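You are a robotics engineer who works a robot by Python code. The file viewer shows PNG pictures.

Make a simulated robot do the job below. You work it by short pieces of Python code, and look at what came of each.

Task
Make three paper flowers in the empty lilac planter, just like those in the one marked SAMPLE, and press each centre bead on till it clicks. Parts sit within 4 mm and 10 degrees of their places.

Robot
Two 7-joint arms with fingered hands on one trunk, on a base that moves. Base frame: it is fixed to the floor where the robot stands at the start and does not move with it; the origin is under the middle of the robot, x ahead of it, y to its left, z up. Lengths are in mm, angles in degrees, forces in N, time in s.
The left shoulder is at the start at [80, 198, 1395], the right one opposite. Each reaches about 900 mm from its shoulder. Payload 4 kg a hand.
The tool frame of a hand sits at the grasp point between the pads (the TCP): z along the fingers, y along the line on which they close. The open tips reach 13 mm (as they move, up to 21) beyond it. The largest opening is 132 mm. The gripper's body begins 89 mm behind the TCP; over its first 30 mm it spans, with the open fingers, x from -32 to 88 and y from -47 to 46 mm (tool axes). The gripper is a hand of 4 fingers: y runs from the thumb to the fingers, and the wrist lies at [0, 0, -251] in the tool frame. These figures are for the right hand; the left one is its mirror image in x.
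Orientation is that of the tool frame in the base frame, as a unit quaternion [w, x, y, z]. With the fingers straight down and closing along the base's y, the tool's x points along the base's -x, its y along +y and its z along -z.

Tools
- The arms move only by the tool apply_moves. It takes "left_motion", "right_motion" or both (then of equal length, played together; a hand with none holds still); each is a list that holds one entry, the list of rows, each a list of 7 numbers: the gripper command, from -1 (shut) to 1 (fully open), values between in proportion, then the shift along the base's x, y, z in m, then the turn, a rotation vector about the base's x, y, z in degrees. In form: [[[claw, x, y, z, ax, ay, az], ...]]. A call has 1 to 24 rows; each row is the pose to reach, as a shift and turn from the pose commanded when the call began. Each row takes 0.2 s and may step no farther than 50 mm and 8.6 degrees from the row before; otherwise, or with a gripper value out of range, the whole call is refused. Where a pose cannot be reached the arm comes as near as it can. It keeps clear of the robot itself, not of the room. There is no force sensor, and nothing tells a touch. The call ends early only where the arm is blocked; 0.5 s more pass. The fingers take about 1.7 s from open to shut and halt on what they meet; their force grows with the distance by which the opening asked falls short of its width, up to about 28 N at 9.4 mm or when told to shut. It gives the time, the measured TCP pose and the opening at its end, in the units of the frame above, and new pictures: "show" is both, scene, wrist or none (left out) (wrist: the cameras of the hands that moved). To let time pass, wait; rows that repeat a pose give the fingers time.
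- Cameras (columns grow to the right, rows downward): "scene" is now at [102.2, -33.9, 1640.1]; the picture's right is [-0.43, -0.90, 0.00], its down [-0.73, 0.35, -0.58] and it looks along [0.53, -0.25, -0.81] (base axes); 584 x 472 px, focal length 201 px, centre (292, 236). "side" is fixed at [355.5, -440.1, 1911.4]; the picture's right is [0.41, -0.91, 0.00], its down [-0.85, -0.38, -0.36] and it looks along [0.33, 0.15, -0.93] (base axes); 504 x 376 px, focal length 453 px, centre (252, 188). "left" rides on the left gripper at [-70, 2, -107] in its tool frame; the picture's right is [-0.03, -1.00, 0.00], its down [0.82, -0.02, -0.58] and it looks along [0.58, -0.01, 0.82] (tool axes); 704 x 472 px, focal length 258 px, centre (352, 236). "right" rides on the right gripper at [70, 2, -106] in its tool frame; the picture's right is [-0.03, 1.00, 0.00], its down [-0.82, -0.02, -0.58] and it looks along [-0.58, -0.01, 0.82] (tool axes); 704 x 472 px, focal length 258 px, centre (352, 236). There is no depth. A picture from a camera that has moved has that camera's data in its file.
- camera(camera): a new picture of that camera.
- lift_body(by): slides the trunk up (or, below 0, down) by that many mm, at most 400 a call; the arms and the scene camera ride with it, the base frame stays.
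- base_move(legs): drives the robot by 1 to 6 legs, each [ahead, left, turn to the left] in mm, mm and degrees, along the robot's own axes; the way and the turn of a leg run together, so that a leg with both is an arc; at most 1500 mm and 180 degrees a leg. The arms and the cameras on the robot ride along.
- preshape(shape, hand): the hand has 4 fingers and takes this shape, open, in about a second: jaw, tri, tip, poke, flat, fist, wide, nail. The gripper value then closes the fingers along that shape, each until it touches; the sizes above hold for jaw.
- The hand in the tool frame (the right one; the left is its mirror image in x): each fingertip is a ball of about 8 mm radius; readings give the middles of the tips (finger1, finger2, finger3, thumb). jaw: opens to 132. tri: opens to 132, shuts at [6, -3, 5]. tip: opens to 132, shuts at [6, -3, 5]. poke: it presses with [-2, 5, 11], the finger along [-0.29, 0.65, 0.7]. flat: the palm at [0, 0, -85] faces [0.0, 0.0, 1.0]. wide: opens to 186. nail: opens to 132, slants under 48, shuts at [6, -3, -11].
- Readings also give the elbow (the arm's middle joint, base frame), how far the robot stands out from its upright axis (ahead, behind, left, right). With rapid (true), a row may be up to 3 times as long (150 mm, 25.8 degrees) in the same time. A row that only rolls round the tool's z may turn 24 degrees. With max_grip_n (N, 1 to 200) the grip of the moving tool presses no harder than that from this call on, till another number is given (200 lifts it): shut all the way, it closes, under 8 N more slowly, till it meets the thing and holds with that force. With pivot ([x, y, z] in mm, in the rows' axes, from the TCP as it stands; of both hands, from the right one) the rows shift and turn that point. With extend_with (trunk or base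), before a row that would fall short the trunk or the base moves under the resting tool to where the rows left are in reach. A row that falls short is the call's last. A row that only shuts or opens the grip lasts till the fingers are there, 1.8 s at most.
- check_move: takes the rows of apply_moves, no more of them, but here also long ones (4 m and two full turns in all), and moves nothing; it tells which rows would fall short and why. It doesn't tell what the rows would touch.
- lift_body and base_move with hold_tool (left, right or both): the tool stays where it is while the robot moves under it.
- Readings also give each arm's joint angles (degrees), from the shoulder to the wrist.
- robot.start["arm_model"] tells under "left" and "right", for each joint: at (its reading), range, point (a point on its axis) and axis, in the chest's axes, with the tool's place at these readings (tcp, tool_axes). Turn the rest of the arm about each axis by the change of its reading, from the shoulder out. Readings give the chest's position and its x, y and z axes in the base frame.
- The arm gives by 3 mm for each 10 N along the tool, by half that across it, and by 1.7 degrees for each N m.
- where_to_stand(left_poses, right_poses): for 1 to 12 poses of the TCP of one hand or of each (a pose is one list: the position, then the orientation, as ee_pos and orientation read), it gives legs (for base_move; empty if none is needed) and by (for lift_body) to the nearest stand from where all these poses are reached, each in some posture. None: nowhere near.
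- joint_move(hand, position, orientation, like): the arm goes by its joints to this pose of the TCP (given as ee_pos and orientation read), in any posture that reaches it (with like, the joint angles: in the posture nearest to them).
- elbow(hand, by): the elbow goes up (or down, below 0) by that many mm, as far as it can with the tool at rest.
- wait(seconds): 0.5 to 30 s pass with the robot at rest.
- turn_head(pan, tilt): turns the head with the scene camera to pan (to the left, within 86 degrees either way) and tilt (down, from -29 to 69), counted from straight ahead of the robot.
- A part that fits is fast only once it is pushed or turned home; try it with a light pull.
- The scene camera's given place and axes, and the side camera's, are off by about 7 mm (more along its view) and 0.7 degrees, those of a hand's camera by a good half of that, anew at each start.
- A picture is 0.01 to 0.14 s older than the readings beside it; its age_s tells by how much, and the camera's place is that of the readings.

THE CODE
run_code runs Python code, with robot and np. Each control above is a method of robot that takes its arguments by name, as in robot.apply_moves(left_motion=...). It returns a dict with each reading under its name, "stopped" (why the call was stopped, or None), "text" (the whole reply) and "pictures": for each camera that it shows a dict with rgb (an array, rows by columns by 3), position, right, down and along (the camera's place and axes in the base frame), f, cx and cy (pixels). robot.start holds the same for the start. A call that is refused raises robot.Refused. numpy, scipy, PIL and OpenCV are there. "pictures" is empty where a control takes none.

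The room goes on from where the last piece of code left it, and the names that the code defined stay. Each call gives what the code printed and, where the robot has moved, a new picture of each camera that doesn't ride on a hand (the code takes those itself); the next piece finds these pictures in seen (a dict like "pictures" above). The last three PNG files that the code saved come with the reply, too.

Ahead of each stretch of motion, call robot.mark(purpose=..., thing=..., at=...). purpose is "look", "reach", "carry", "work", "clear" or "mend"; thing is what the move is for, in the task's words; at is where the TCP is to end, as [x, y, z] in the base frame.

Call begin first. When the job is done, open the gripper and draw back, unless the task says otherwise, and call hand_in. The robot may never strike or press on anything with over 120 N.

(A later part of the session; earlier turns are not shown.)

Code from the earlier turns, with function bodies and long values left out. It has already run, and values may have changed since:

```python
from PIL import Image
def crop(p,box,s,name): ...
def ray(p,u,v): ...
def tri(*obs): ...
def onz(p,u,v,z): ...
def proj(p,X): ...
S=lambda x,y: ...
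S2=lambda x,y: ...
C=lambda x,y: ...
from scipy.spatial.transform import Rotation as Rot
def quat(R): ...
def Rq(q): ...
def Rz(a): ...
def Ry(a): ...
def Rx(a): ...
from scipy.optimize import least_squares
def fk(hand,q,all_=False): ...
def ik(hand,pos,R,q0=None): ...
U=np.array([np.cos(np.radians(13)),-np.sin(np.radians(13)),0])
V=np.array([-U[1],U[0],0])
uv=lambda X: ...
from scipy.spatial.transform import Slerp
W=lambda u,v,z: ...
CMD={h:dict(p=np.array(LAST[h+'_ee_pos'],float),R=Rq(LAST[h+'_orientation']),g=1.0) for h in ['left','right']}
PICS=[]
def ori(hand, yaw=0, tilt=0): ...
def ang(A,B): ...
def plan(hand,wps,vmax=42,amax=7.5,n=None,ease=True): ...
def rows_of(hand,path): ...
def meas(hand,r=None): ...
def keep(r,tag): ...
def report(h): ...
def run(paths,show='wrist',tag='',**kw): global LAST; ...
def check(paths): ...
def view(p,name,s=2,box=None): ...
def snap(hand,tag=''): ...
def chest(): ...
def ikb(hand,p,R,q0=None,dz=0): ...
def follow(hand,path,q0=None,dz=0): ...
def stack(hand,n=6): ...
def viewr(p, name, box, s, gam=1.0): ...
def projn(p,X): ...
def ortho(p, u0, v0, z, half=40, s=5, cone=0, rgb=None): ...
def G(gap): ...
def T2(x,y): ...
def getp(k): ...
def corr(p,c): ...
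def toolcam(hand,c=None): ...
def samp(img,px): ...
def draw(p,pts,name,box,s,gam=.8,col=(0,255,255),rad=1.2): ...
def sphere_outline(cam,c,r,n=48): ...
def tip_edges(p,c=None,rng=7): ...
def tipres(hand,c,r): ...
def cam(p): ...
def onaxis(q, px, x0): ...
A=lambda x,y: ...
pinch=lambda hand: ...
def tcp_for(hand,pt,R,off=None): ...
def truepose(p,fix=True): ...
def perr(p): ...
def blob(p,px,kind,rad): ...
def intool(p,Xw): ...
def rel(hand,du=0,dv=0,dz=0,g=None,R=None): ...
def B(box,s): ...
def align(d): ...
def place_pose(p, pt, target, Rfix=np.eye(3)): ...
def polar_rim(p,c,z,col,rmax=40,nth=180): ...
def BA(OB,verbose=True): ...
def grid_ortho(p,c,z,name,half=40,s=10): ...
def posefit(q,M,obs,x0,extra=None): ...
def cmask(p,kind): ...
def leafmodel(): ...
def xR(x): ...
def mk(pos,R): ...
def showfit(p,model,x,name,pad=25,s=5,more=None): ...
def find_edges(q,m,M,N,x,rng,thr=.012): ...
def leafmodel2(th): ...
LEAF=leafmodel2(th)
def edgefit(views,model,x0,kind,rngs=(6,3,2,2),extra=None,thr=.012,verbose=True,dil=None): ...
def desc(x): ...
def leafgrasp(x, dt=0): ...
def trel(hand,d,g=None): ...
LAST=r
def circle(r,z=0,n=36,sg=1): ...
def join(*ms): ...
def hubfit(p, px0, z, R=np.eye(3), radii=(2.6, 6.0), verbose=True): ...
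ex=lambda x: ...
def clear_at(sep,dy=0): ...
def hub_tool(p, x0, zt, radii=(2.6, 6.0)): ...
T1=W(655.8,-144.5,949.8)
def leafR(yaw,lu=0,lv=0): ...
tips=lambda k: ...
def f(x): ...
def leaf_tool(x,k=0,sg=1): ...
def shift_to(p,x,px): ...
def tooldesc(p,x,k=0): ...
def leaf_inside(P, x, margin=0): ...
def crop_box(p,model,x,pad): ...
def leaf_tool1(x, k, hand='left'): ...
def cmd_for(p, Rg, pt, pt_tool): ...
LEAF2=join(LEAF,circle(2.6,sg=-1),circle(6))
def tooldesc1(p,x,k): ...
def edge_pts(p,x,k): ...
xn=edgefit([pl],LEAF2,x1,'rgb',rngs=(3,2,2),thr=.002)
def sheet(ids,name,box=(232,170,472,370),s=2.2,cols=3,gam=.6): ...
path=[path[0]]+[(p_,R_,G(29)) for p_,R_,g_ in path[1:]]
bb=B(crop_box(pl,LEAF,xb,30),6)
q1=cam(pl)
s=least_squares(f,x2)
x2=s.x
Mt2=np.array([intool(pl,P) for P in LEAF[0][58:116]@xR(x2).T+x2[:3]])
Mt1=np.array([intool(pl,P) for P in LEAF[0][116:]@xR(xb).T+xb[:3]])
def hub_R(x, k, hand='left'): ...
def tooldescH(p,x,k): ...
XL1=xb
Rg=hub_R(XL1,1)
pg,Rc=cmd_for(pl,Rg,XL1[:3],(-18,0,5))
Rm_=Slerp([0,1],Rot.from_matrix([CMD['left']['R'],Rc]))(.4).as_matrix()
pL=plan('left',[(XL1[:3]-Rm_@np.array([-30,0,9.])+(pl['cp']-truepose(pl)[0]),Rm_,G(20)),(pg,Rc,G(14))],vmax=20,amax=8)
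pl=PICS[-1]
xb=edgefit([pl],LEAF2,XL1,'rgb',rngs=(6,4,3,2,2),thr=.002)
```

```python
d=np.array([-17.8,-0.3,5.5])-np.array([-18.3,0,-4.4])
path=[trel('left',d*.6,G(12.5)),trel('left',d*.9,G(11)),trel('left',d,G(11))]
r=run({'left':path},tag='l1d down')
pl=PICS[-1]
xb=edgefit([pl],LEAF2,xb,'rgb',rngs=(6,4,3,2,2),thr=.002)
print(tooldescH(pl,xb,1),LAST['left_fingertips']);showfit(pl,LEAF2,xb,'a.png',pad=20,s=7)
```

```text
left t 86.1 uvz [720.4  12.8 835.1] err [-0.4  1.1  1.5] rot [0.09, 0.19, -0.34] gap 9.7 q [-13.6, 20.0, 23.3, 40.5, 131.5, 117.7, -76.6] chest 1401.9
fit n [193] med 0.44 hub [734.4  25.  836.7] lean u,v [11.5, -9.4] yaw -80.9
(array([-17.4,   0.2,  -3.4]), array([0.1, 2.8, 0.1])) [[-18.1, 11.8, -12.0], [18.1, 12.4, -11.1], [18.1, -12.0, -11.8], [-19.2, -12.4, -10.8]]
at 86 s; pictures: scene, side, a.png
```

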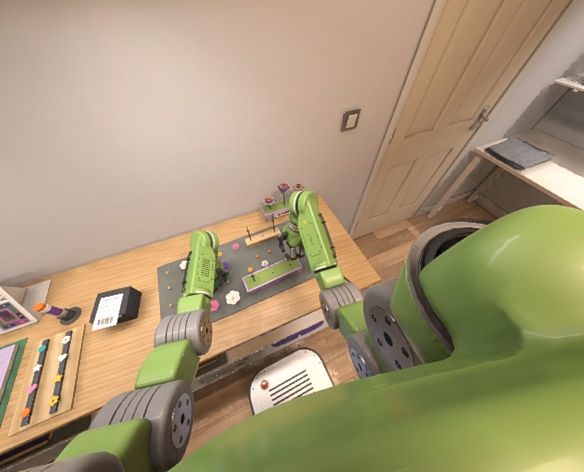

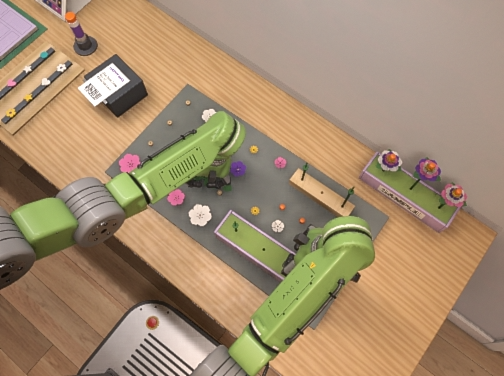

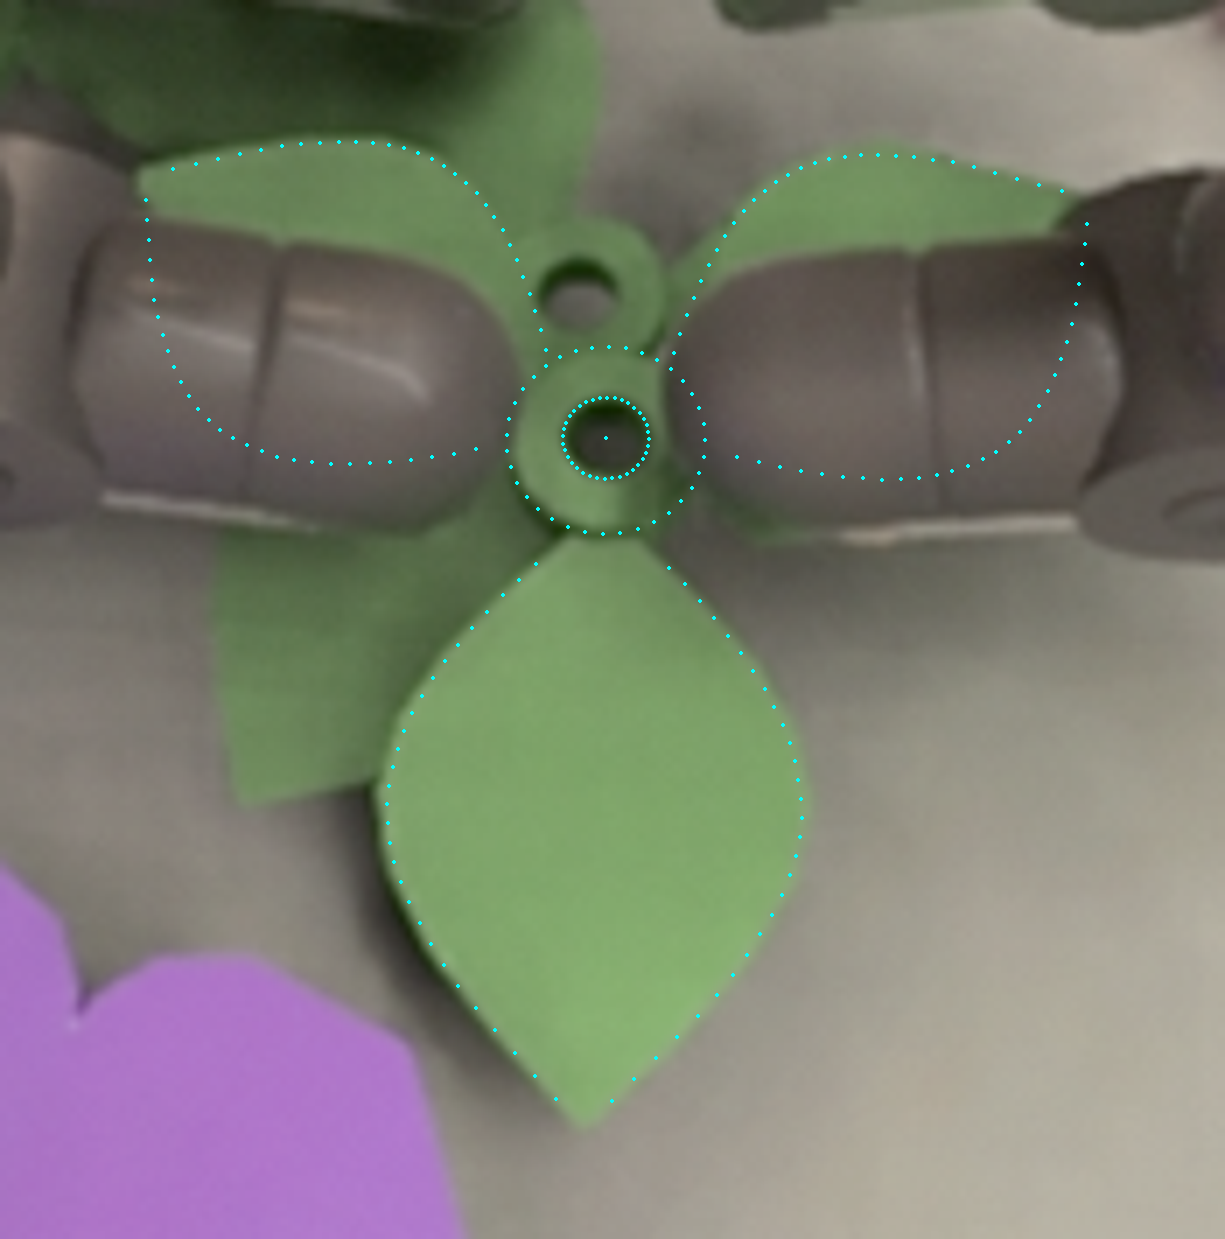

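```python
path=[trel('left',(0.5,0.9,0)),trel('left',(0.5,0.9,1.2)),trel('left',(0.5,0.9,1.2),-1.)]
r=run({'left':path},tag='l1d close',max_grip_n=2.5)
pl=PICS[-1]
xb=edgefit([pl],LEAF2,xb,'rgb',rngs=(4,3,2,2),thr=.002)
print(tooldescH(pl,xb,1),LAST['left_fingertips'])
ims=[viewr(p,None,(280,190,430,370),6,.55) for p in PICS[-2:]]
im=Image.new('RGB',(1800,1080));[im.paste(a,(900*i,0)) for i,a in enumerate(ims)];im.save('a.png')
```

```text
left t 89.6 uvz [720.3  12.2 834.8] err [ 0.7 -0.1  2.1] rot [0.15, -0.15, -0.41] gap 3.2 q [-13.7, 19.7, 23.4, 40.8, 131.5, 117.6, -76.5] chest 1403.0
fit n [193] med 0.37 hub [734.9  23.6 837.3] lean u,v [9.6, -11.4] yaw -80.3
(array([-18.7,  -0.1,  -4.4]), array([-0.2,  0.2, -0.7])) [[-18.7, 10.9, -10.5], [17.9, 7.2, -10.4], [17.8, -6.9, -11.1], [-18.9, -11.0, -10.4]]
at 90 s; pictures: scene, side, a.png
```

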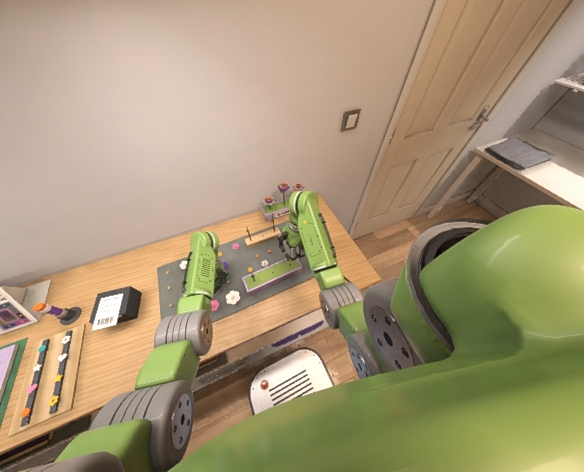

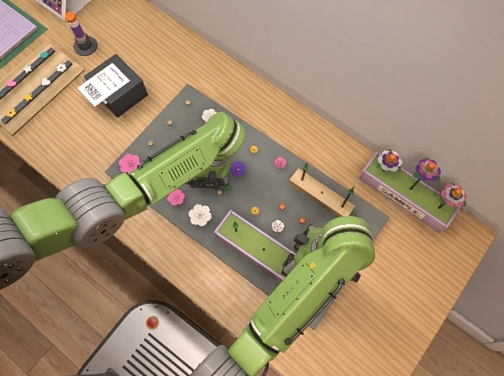

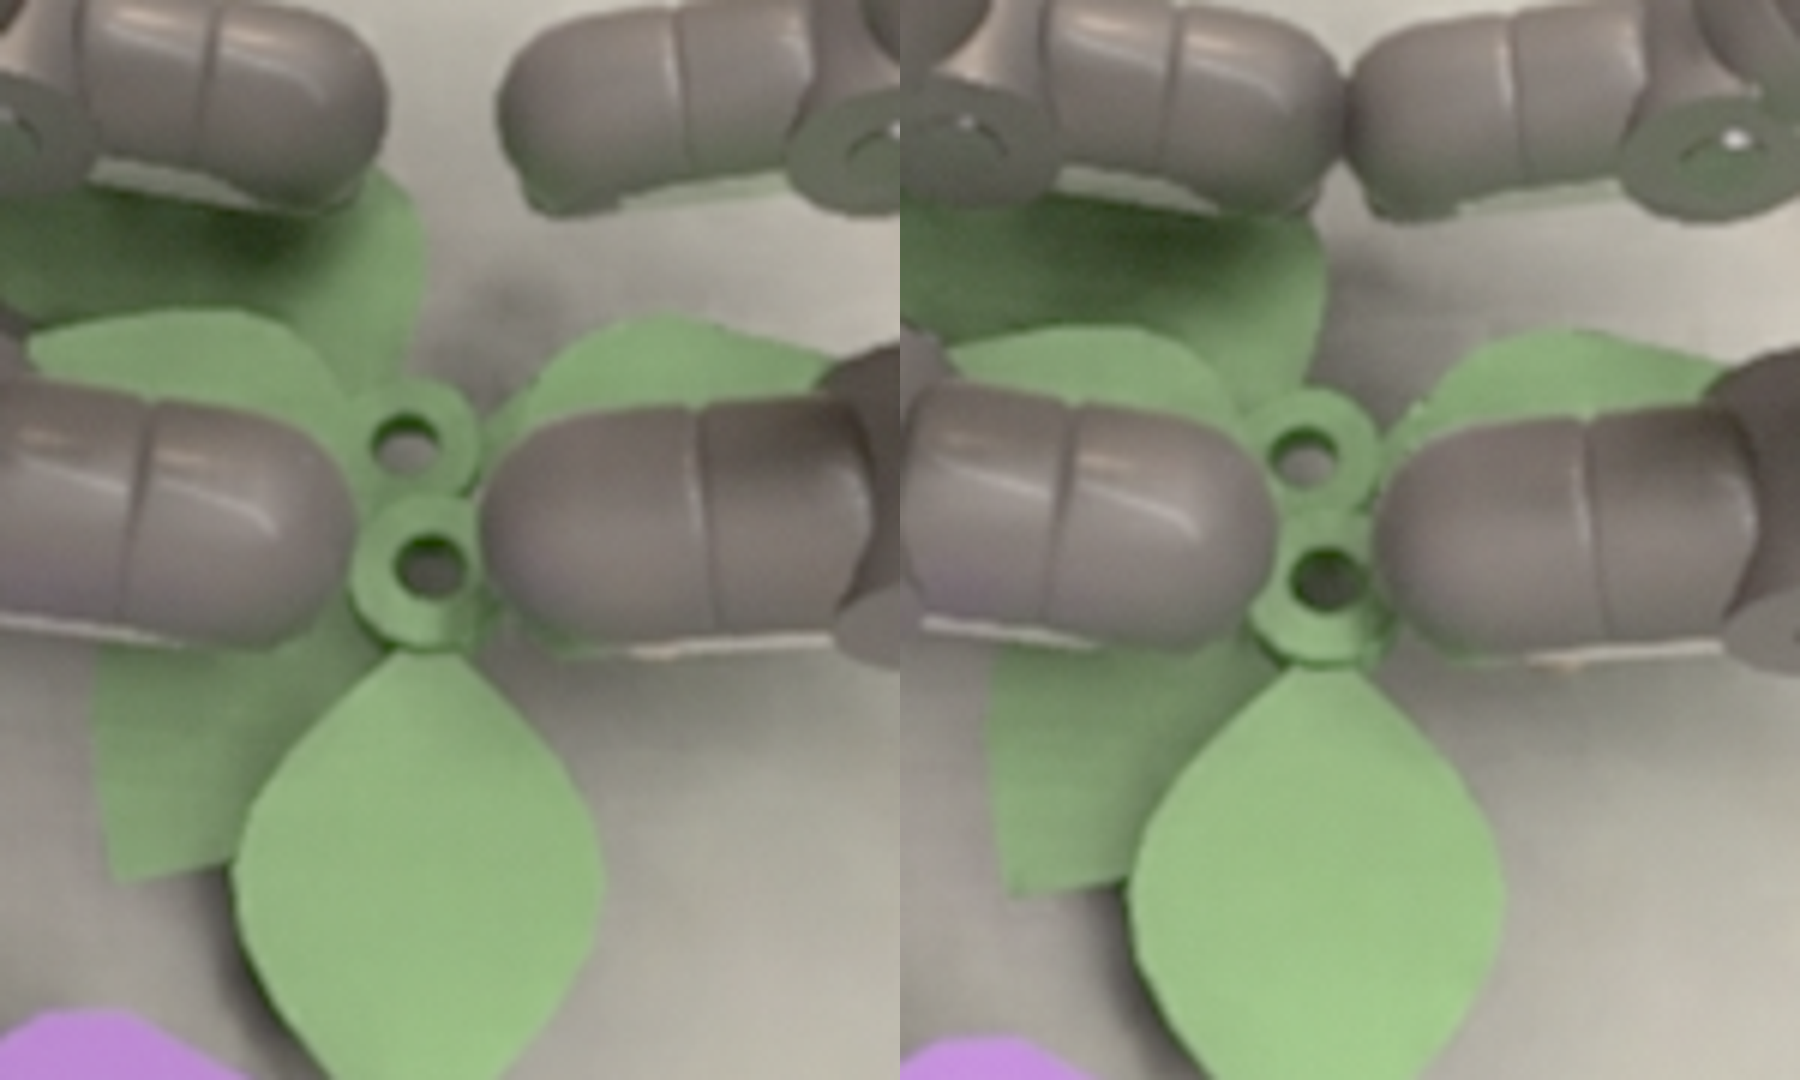

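```python
robot.mark(purpose='carry',thing='leaves for the first flower',at=W(645,-154,957).tolist())
path=[trel('left',(0,0,-z)) for z in (1.5,3.5,6,9,12)]
r=run({'left':path},tag='l1d lift')
pl=PICS[-1]
x0=xb.copy();x0[:3]+=-CMD['left']['R'][:,2]*12
xb=edgefit([pl],LEAF2,x0,'rgb',rngs=(5,3,2,2),thr=.002)
print(tooldescH(pl,xb,1),LAST['left_fingertips'])
ims=[viewr(p,None,(280,190,430,370),6,.55) for p in PICS[-2:]]
im=Image.new('RGB',(1800,1080));[im.paste(a,(900*i,0)) for i,a in enumerate(ims)];im.save('a.png')
```

```text
left t 91.2 uvz [721.4  10.5 844.2] err [-0.2  0.5 -0.1] rot [0.07, 0.18, -0.37] gap 2.6 q [-13.8, 19.1, 25.2, 41.1, 130.2, 120.1, -78.0] chest 1402.4
fit n [192] med 0.32 hub [736.2  21.6 847.6] lean u,v [8.4, -11.3] yaw -79.9
(array([-18.7,  -0.3,  -4.3]), array([ 0.7, -0.9, -1.1])) [[-18.0, 9.4, -9.9], [18.0, 5.8, -11.3], [17.8, -6.9, -11.1], [-18.9, -11.0, -10.4]]
at 91 s; pictures: scene, side, a.png
```

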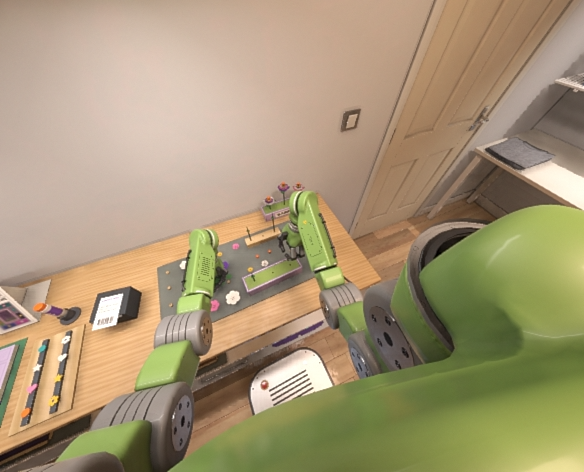

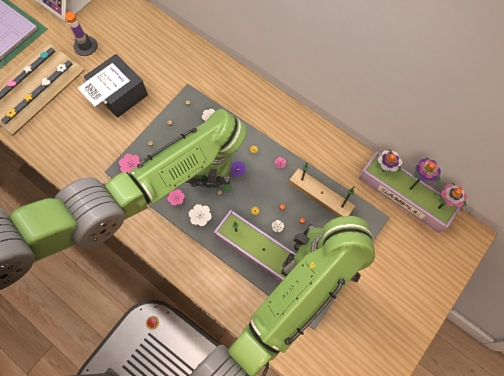

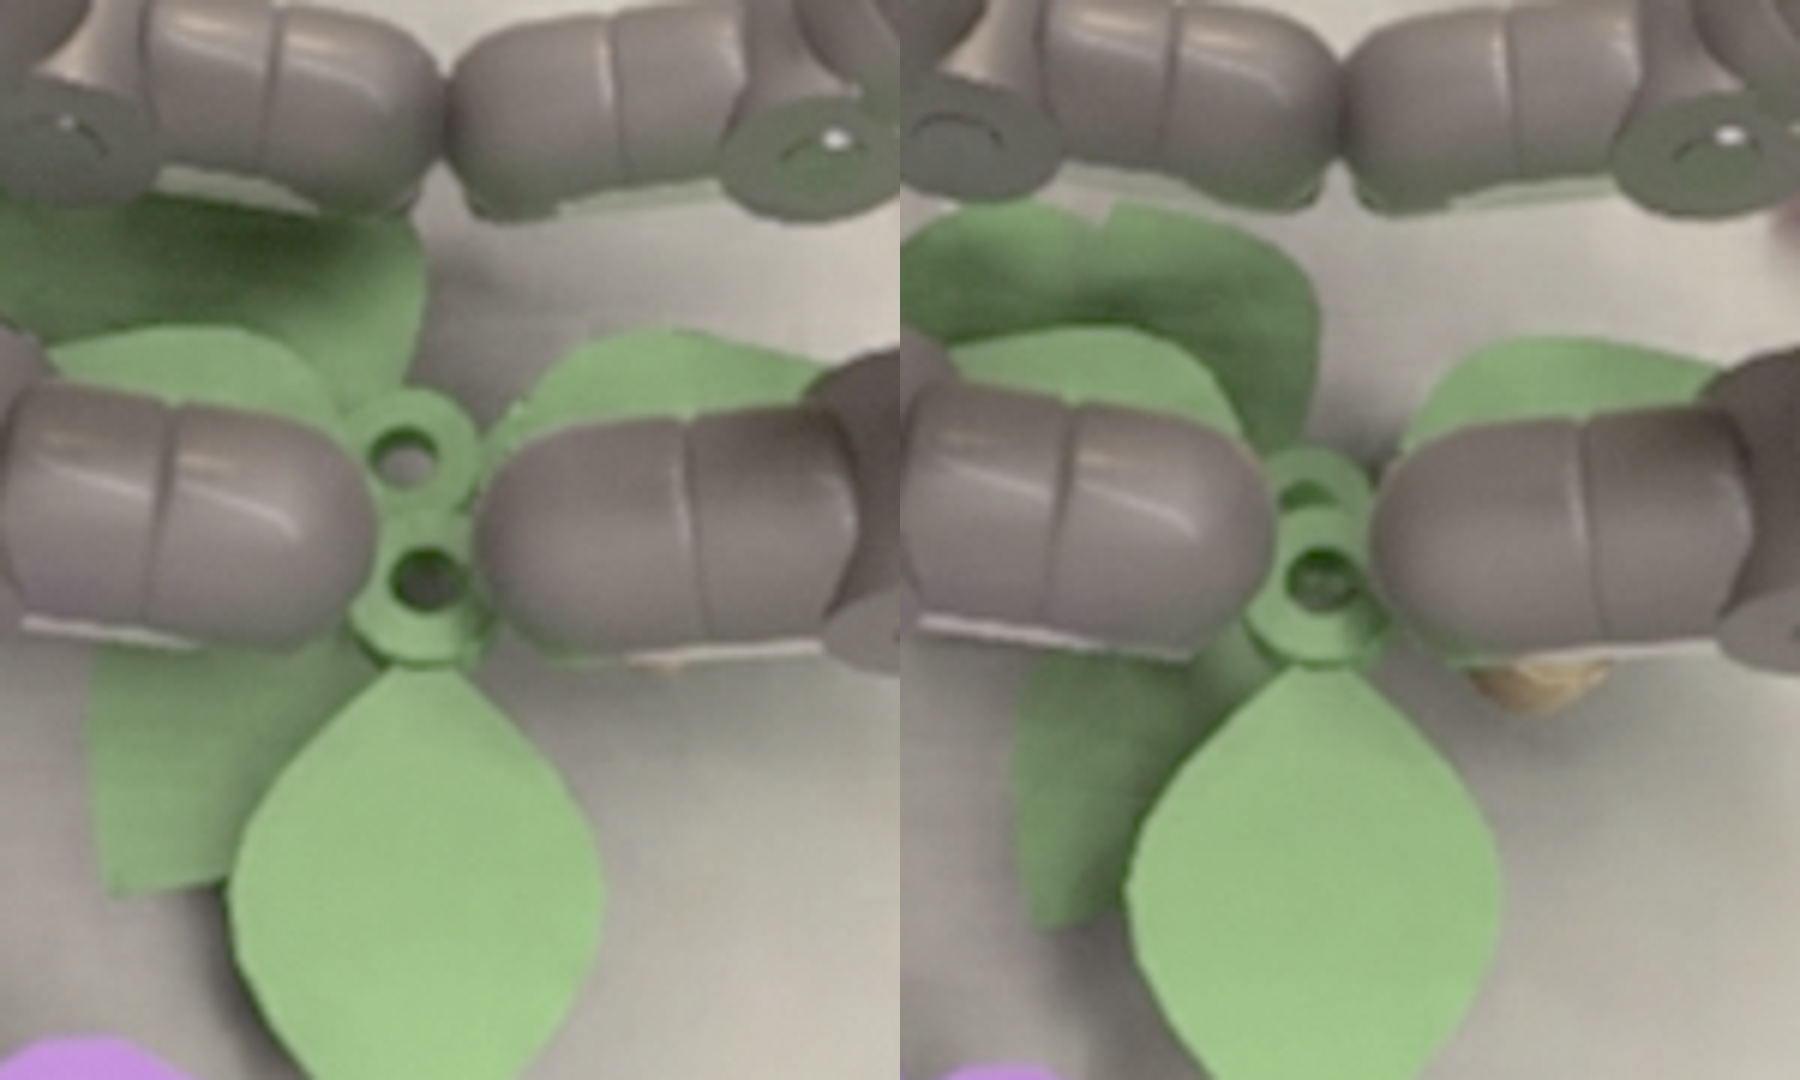

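```python
hub_t=np.array([-18.7,-0.3,-4.3])
Rp=ori('left',210,0)
goal=T1-Rp@np.array([-22,-15,7.])+W(0.5,0,-0.5)
c=CMD['left']['p'];Rn=CMD['left']['R'];sl=Slerp([0,1],Rot.from_matrix([Rn,Rp]))
pL=plan('left',[(c+W(0,-6,22),sl(.15).as_matrix()),(W(685,-50,940),sl(.8).as_matrix()),(goal+W(2,22,3),Rp),(goal,Rp)],vmax=30)
print(len(pL),uv(goal));check({'left':pL})
r=run({'left':pL},tag='l1 beside',show='both')
pl=[p for p in PICS[-2:] if p['hand']=='left'][0];pr=snap('right','l1 beside')
x0=mk(truepose(pl)[0]+truepose(pl)[1]@hub_t,leafR(270))
xb=edgefit([pl],LEAF2,x0,'rgb',rngs=(5,3,2,2),thr=.002);print(tooldescH(pl,xb,1))
viewr(pl,'a.png',(260,220,440,390),7,.6)
px=projn(cam(pr),T1);cx_,cy_=704-px[0],472-px[1];bxr=(int(cx_)-55,int(cy_)-45,int(cx_)+65,int(cy_)+45);print(bxr)
draw(pr,projn(cam(pr),LEAF[0]@xR(xb).T+xb[:3]),'c.png',bxr,12,.7)
```

```text
9 [ 629.7 -142.5  956.3]
9 rows: every row is in reach
left fingertips at the last pose, as now bent (base frame): [[596.0, -265.0, 966.0], [562.0, -279.0, 967.0], [566.0, -291.0, 967.0], [603.0, -284.0, 967.0]]
left t 93.7 uvz [ 630.2 -143.2  955.5] err [ 0.4 -0.7 -0.8] rot [-0.02, 0.11, -0.2] gap 2.5 q [-32.3, -8.4, 51.6, 66.6, 124.8, 141.6, -83.5] chest 1401.2
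fit n [156] med 0.84 hub [736.5  21.9 848.4] lean u,v [-0.1, -3.0] yaw -91.4
(array([-19.1,  -0. ,  -5.1]), array([12.4, -3.4, 11. ]))
(285, 84, 405, 174)
at 94 s; pictures: scene, side, a.png, c.png
```

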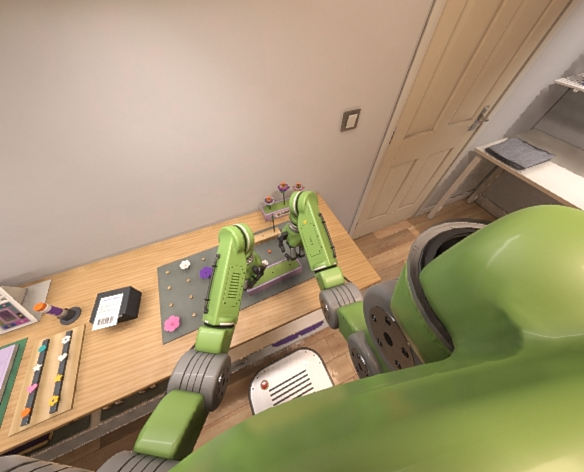

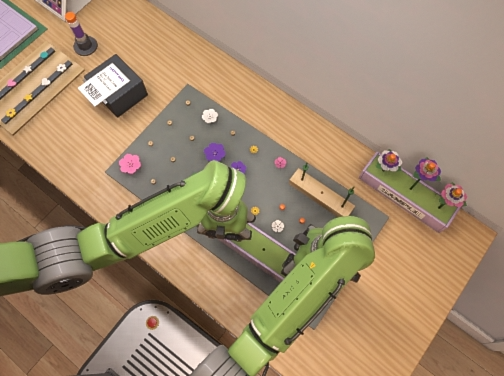

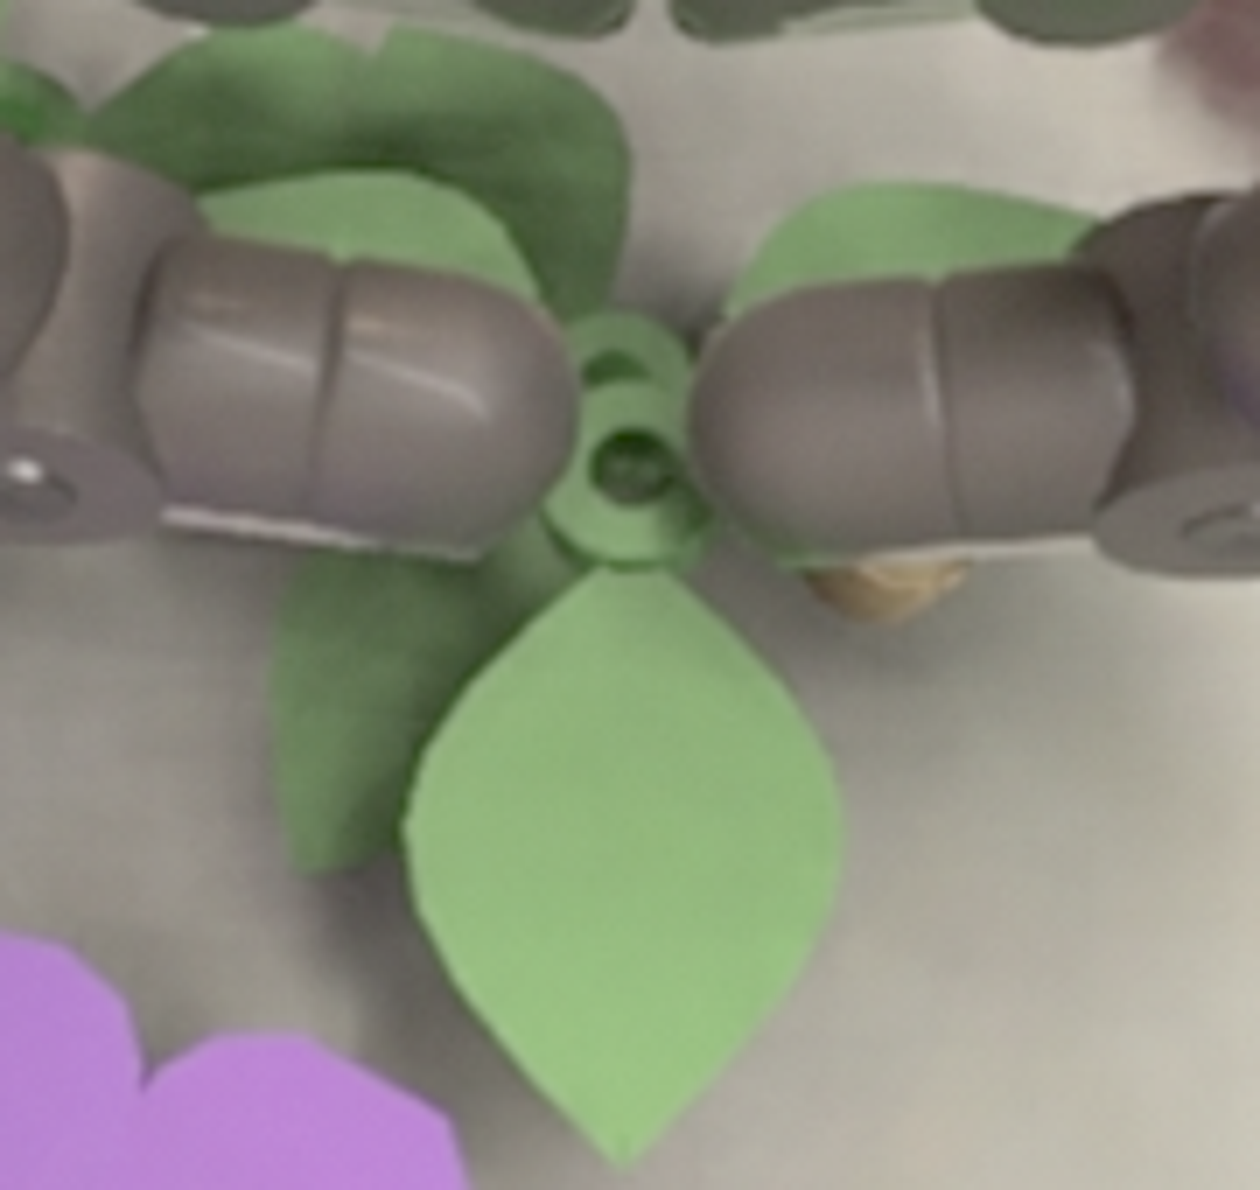

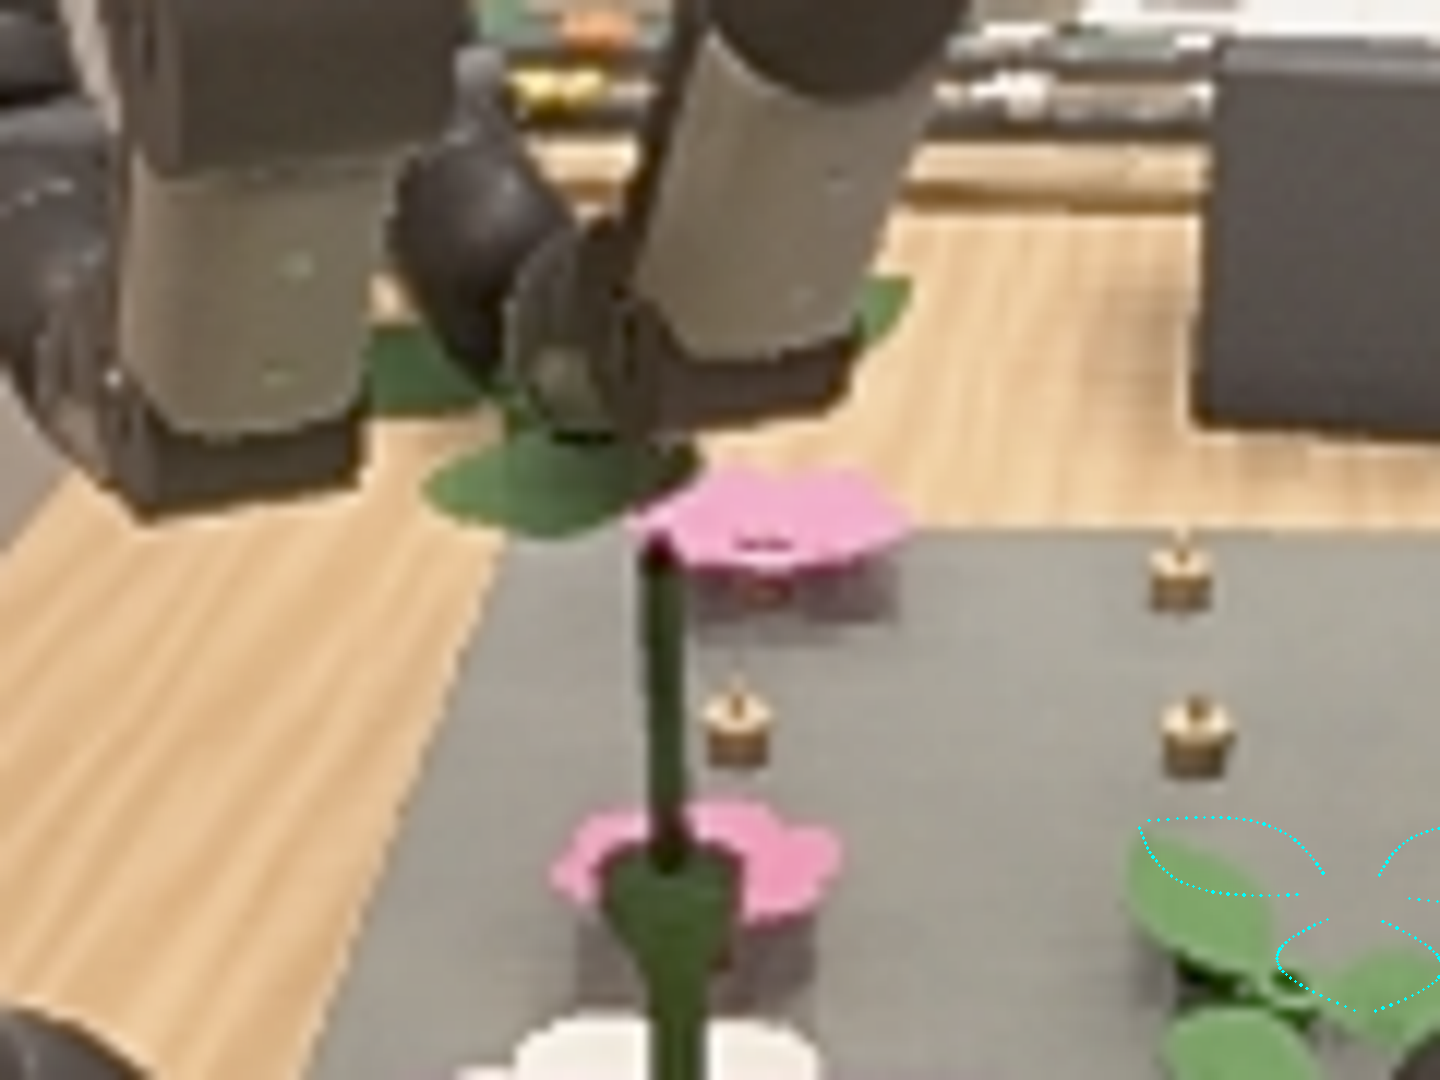

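```python
def last(hand): return [p for p in PICS if p['hand']==hand][-1]
pl=last('left')
x0=mk(truepose(pl)[0]+truepose(pl)[1]@hub_t,leafR(270))
xb=edgefit([pl],LEAF2,x0,'rgb',rngs=(5,3,2,2),thr=.002);print(tooldescH(pl,xb,1))
draw(pl,projn(cam(pl),np.array([T1,T1-[0,0,28.5],xb[:3]])),'a.png',(270,230,420,380),9,.6,rad=3)
draw(pr,projn(cam(pr),np.vstack([LEAF2[0]@xR(xb).T+xb[:3],T1])),'c.png',bxr,12,.7)
```

```text
fit n [207] med 0.54 hub [ 646.8 -134.1  957.7] lean u,v [-2.5, 0.0] yaw -82.4
(array([-18.6,  -0.3,  -3.6]), array([ 1.4, -2.1, -7.7]))
at 94 s; pictures: a.png, c.png
```

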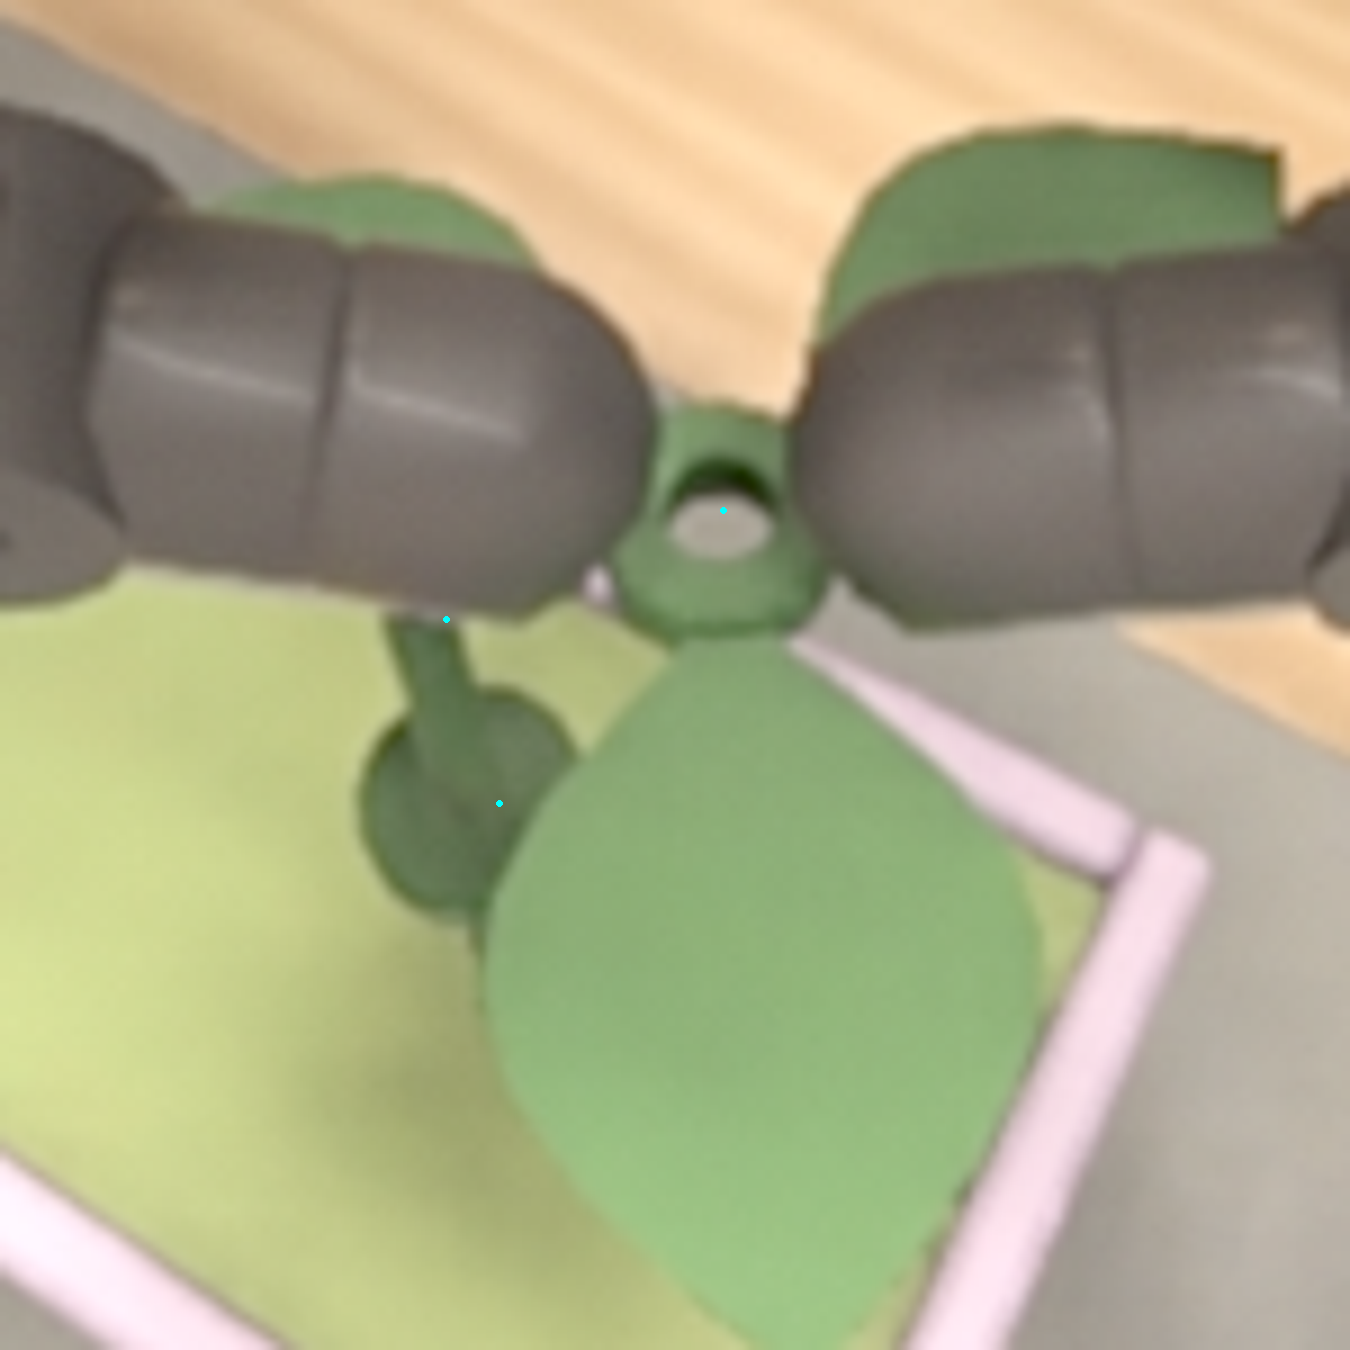

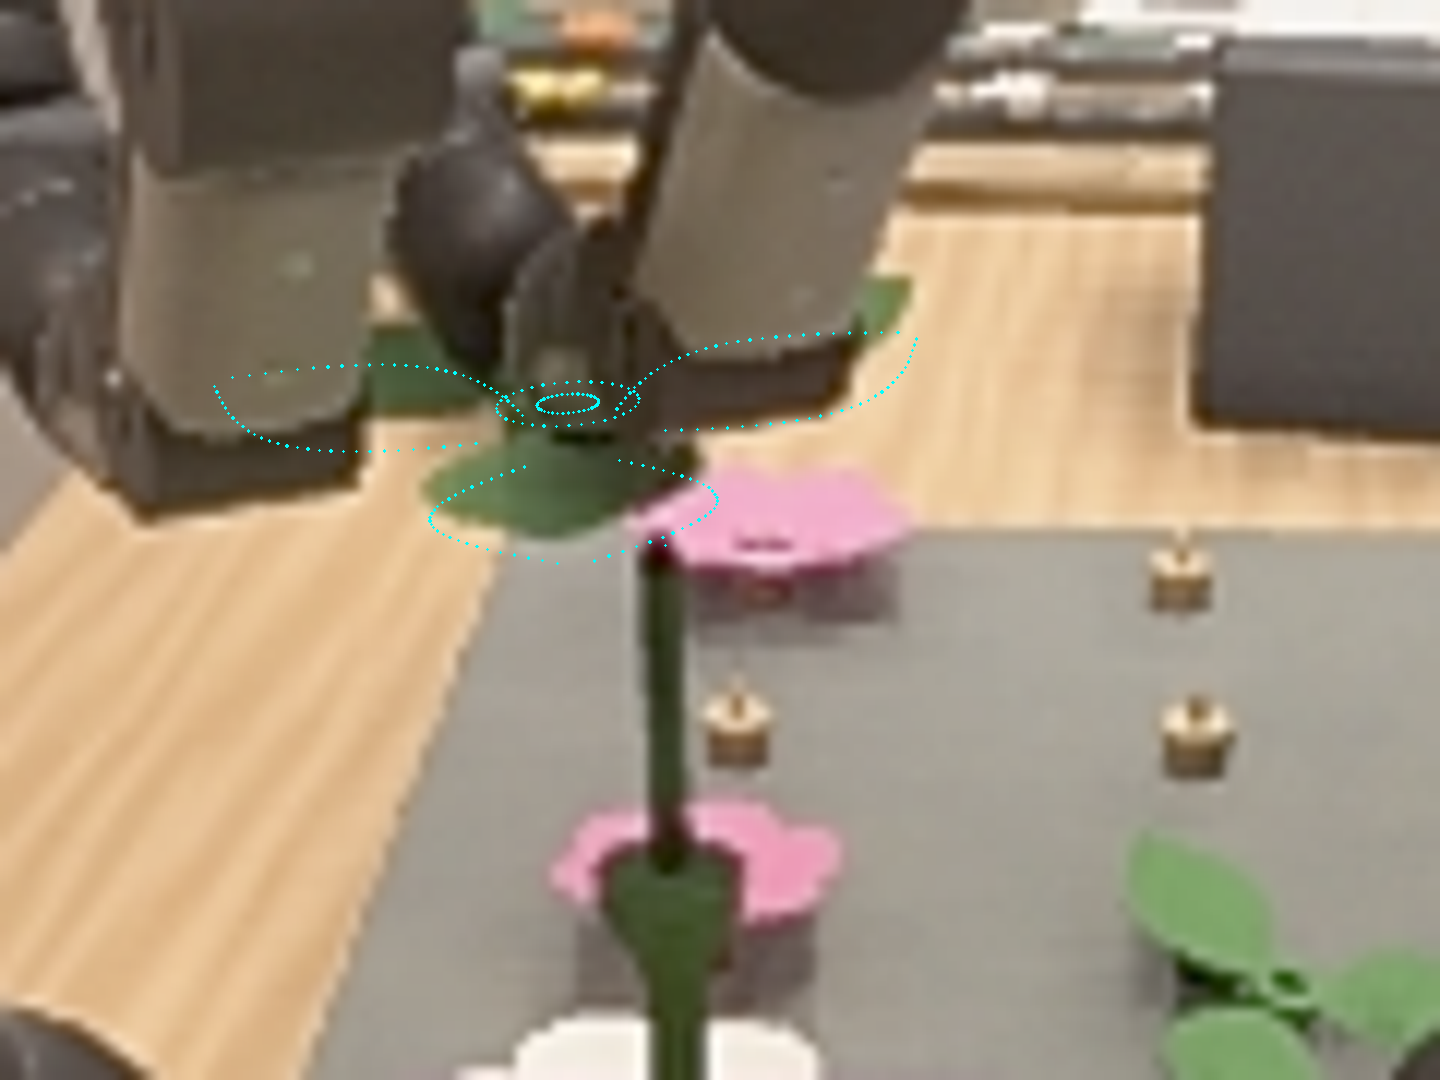

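```python
def shifted(q,X0,px):
    # camera q moved across its view so that X0 falls on px
    o,d=ray(q,*px);t=(X0-o)@d;q2=dict(q);q2['position']=np.array(q['position'])+(X0-(o+d*t));return q2
bl=B((270,230),9);br=B(bxr,12)
qL=cam(pl);qR0=cam(pr)
ref=xb[:3]+xR(xb)@np.array([20.5,0,-2.05])
pref=projn(qR0,ref)+(np.array(br(563,479))-np.array(br(574,509)))
qR=shifted(qR0,ref,pref)
col,res=tri((qL,*bl(475,803)),(qR,*br(671,868)));print('collar',uv(col),res)
tip=onz(qR,*br(659,540),0);o,d=ray(qR,*br(659,540));t=((col-o)[:2]@d[:2])/(d[:2]@d[:2]);tip=o+d*t;print('tip by right',uv(tip))
print('tip on left px',(np.array([704,472])-projn(qL,tip)-[270,230])*9)
print('hub',uv(xb[:3]),'collar on known z',uv(onz(qL,*bl(475,803),921.5)))
cx=edgefit([pl],circle(6.5,n=48),mk(col,np.eye(3)),'rgb',rngs=(2,2),thr=.002,extra=lambda x:x[3:]*100)
```

```text
collar [ 656.3 -146.1  920.1] [0.1, 0.1]
tip by right [ 656.2 -146.1  948.5]
tip on left px [419.2 621.2]
hub [ 646.8 -134.1  957.7] collar on known z [ 656.6 -145.7  921.5]
fit n [37] med 0.19 hub [ 656.5 -145.8  922.2] lean u,v [0.0, -0.0] yaw 13.0
at 94 s; pictures: none, as the robot has not moved
```

```python
def Rzw(a): return Rot.from_euler('z',a,degrees=True).as_matrix()
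tipL=W(656.3,-146.0,948.9)
Rf=Rzw(-7.2)
p1,R1=place_pose(pl,xb[:3],tipL+[0,0,8.5],Rf);p2,_=place_pose(pl,xb[:3],tipL+[0,0,3.3],Rf)
g=CMD['left']['g']
path=plan('left',[(p1,R1)],n=2,ease=False)+[(p1*.5+p2*.5,R1,g),(p2,R1,g)]
robot.mark(purpose='carry',thing='leaves for the first flower',at=(p2-[0,0,26]).tolist())
r=run({'left':path},tag='l1 enter')
pl=last('left');pr=snap('right','l1 enter')
i1=viewr(pl,None,(305,245,395,335),9,.55);i2=viewr(pr,None,(300,100,390,190),9,.7)
def side(*ims,name='a.png'):
    im=Image.new('RGB',(sum(a.width for a in ims),max(a.height for a in ims)));x_=0
    for a in ims: im.paste(a,(x_,0));x_+=a.width
    im.save(name)
side(i1,i2)
```

```text
left t 95.0 uvz [ 638.9 -152.1  951.4] err [0.7 0.3 0.6] rot [0.01, -0.11, -0.04] gap 2.5 q [-32.7, -5.9, 50.2, 64.2, 126.8, 138.9, -88.2] chest 1401.2
at 95 s; pictures: scene, side, a.png
```

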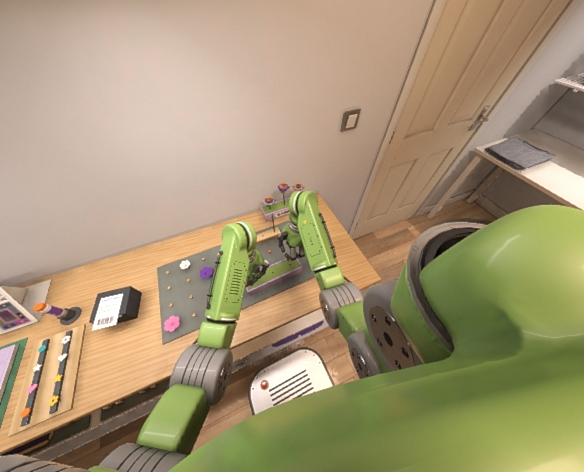

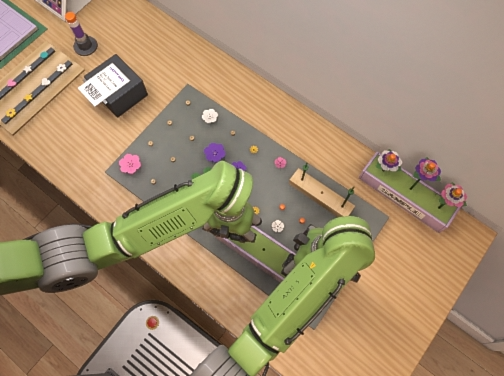

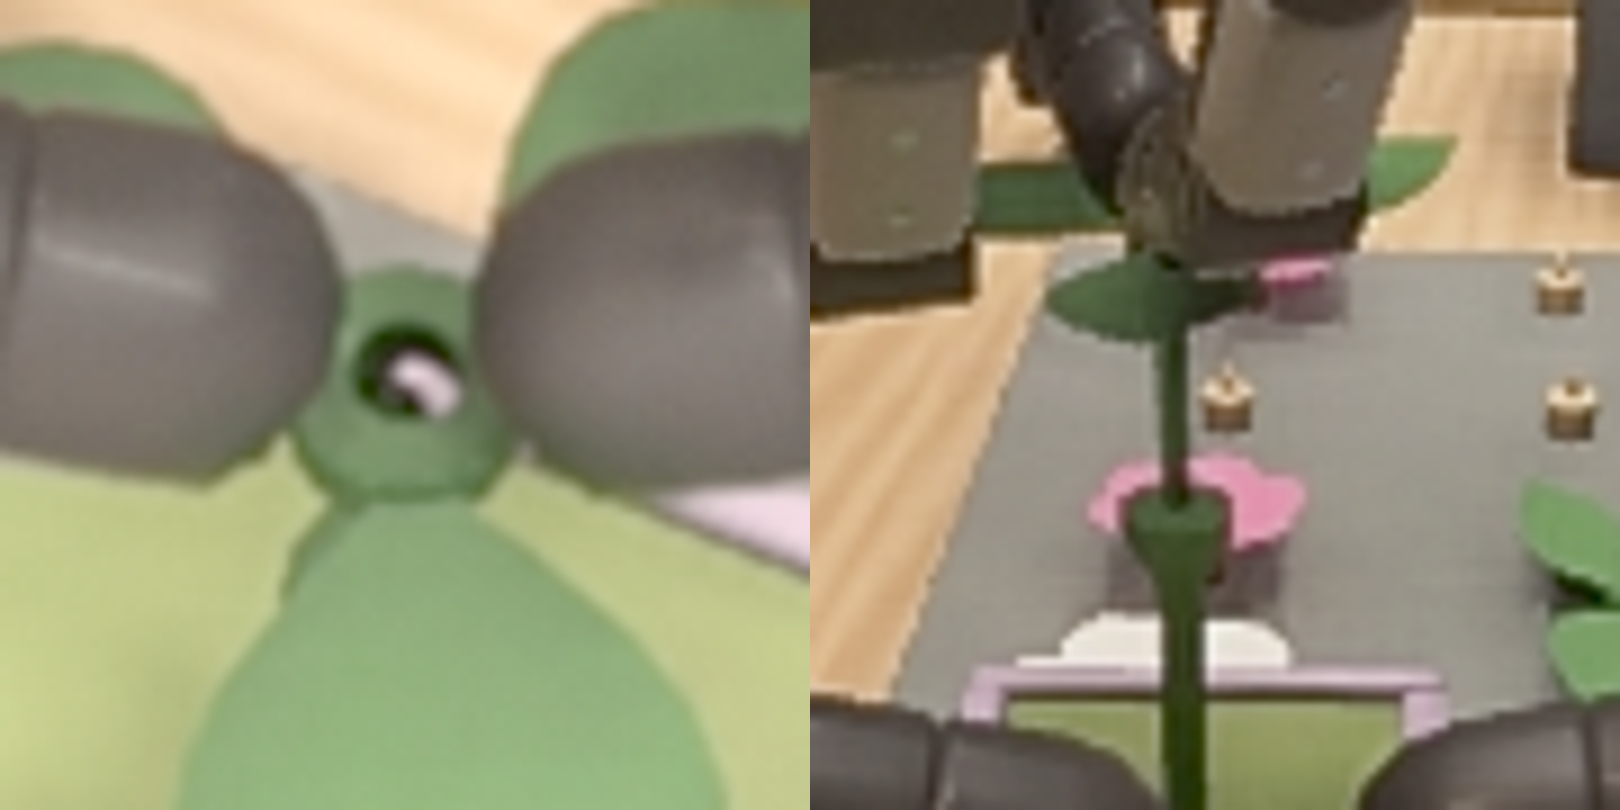

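```python
path=[trel('left',(0,-1.0,1.5)),trel('left',(0,-1.0,4.5)),trel('left',(0,-1.0,8))]
r=run({'left':path},tag='l1 on')
pl=last('left');pr=snap('right','l1 on')
side(viewr(pl,None,(305,235,395,325),9,.55),viewr(pr,None,(300,100,390,190),9,.7))
x0=mk(truepose(pl)[0]+truepose(pl)[1]@hub_t,leafR(270))
xb=edgefit([pl],LEAF2,x0,'rgb',rngs=(5,3,2,2),thr=.002);print(tooldescH(pl,xb,1))
```

```text
left t 95.9 uvz [ 637.9 -152.7  942.3] err [-0.7  0.5 -0.5] rot [0.01, -0.11, -0.04] gap 2.5 q [-32.8, -5.5, 48.6, 64.5, 128.1, 137.0, -86.8] chest 1401.2
fit n [195] med 0.5 hub [ 654.  -145.9  944. ] lean u,v [-1.8, -1.0] yaw -90.2
(array([-18. ,  -0.4,  -2.6]), array([-0.1, -1.9, -7.2]))
at 96 s; pictures: scene, side, a.png
```

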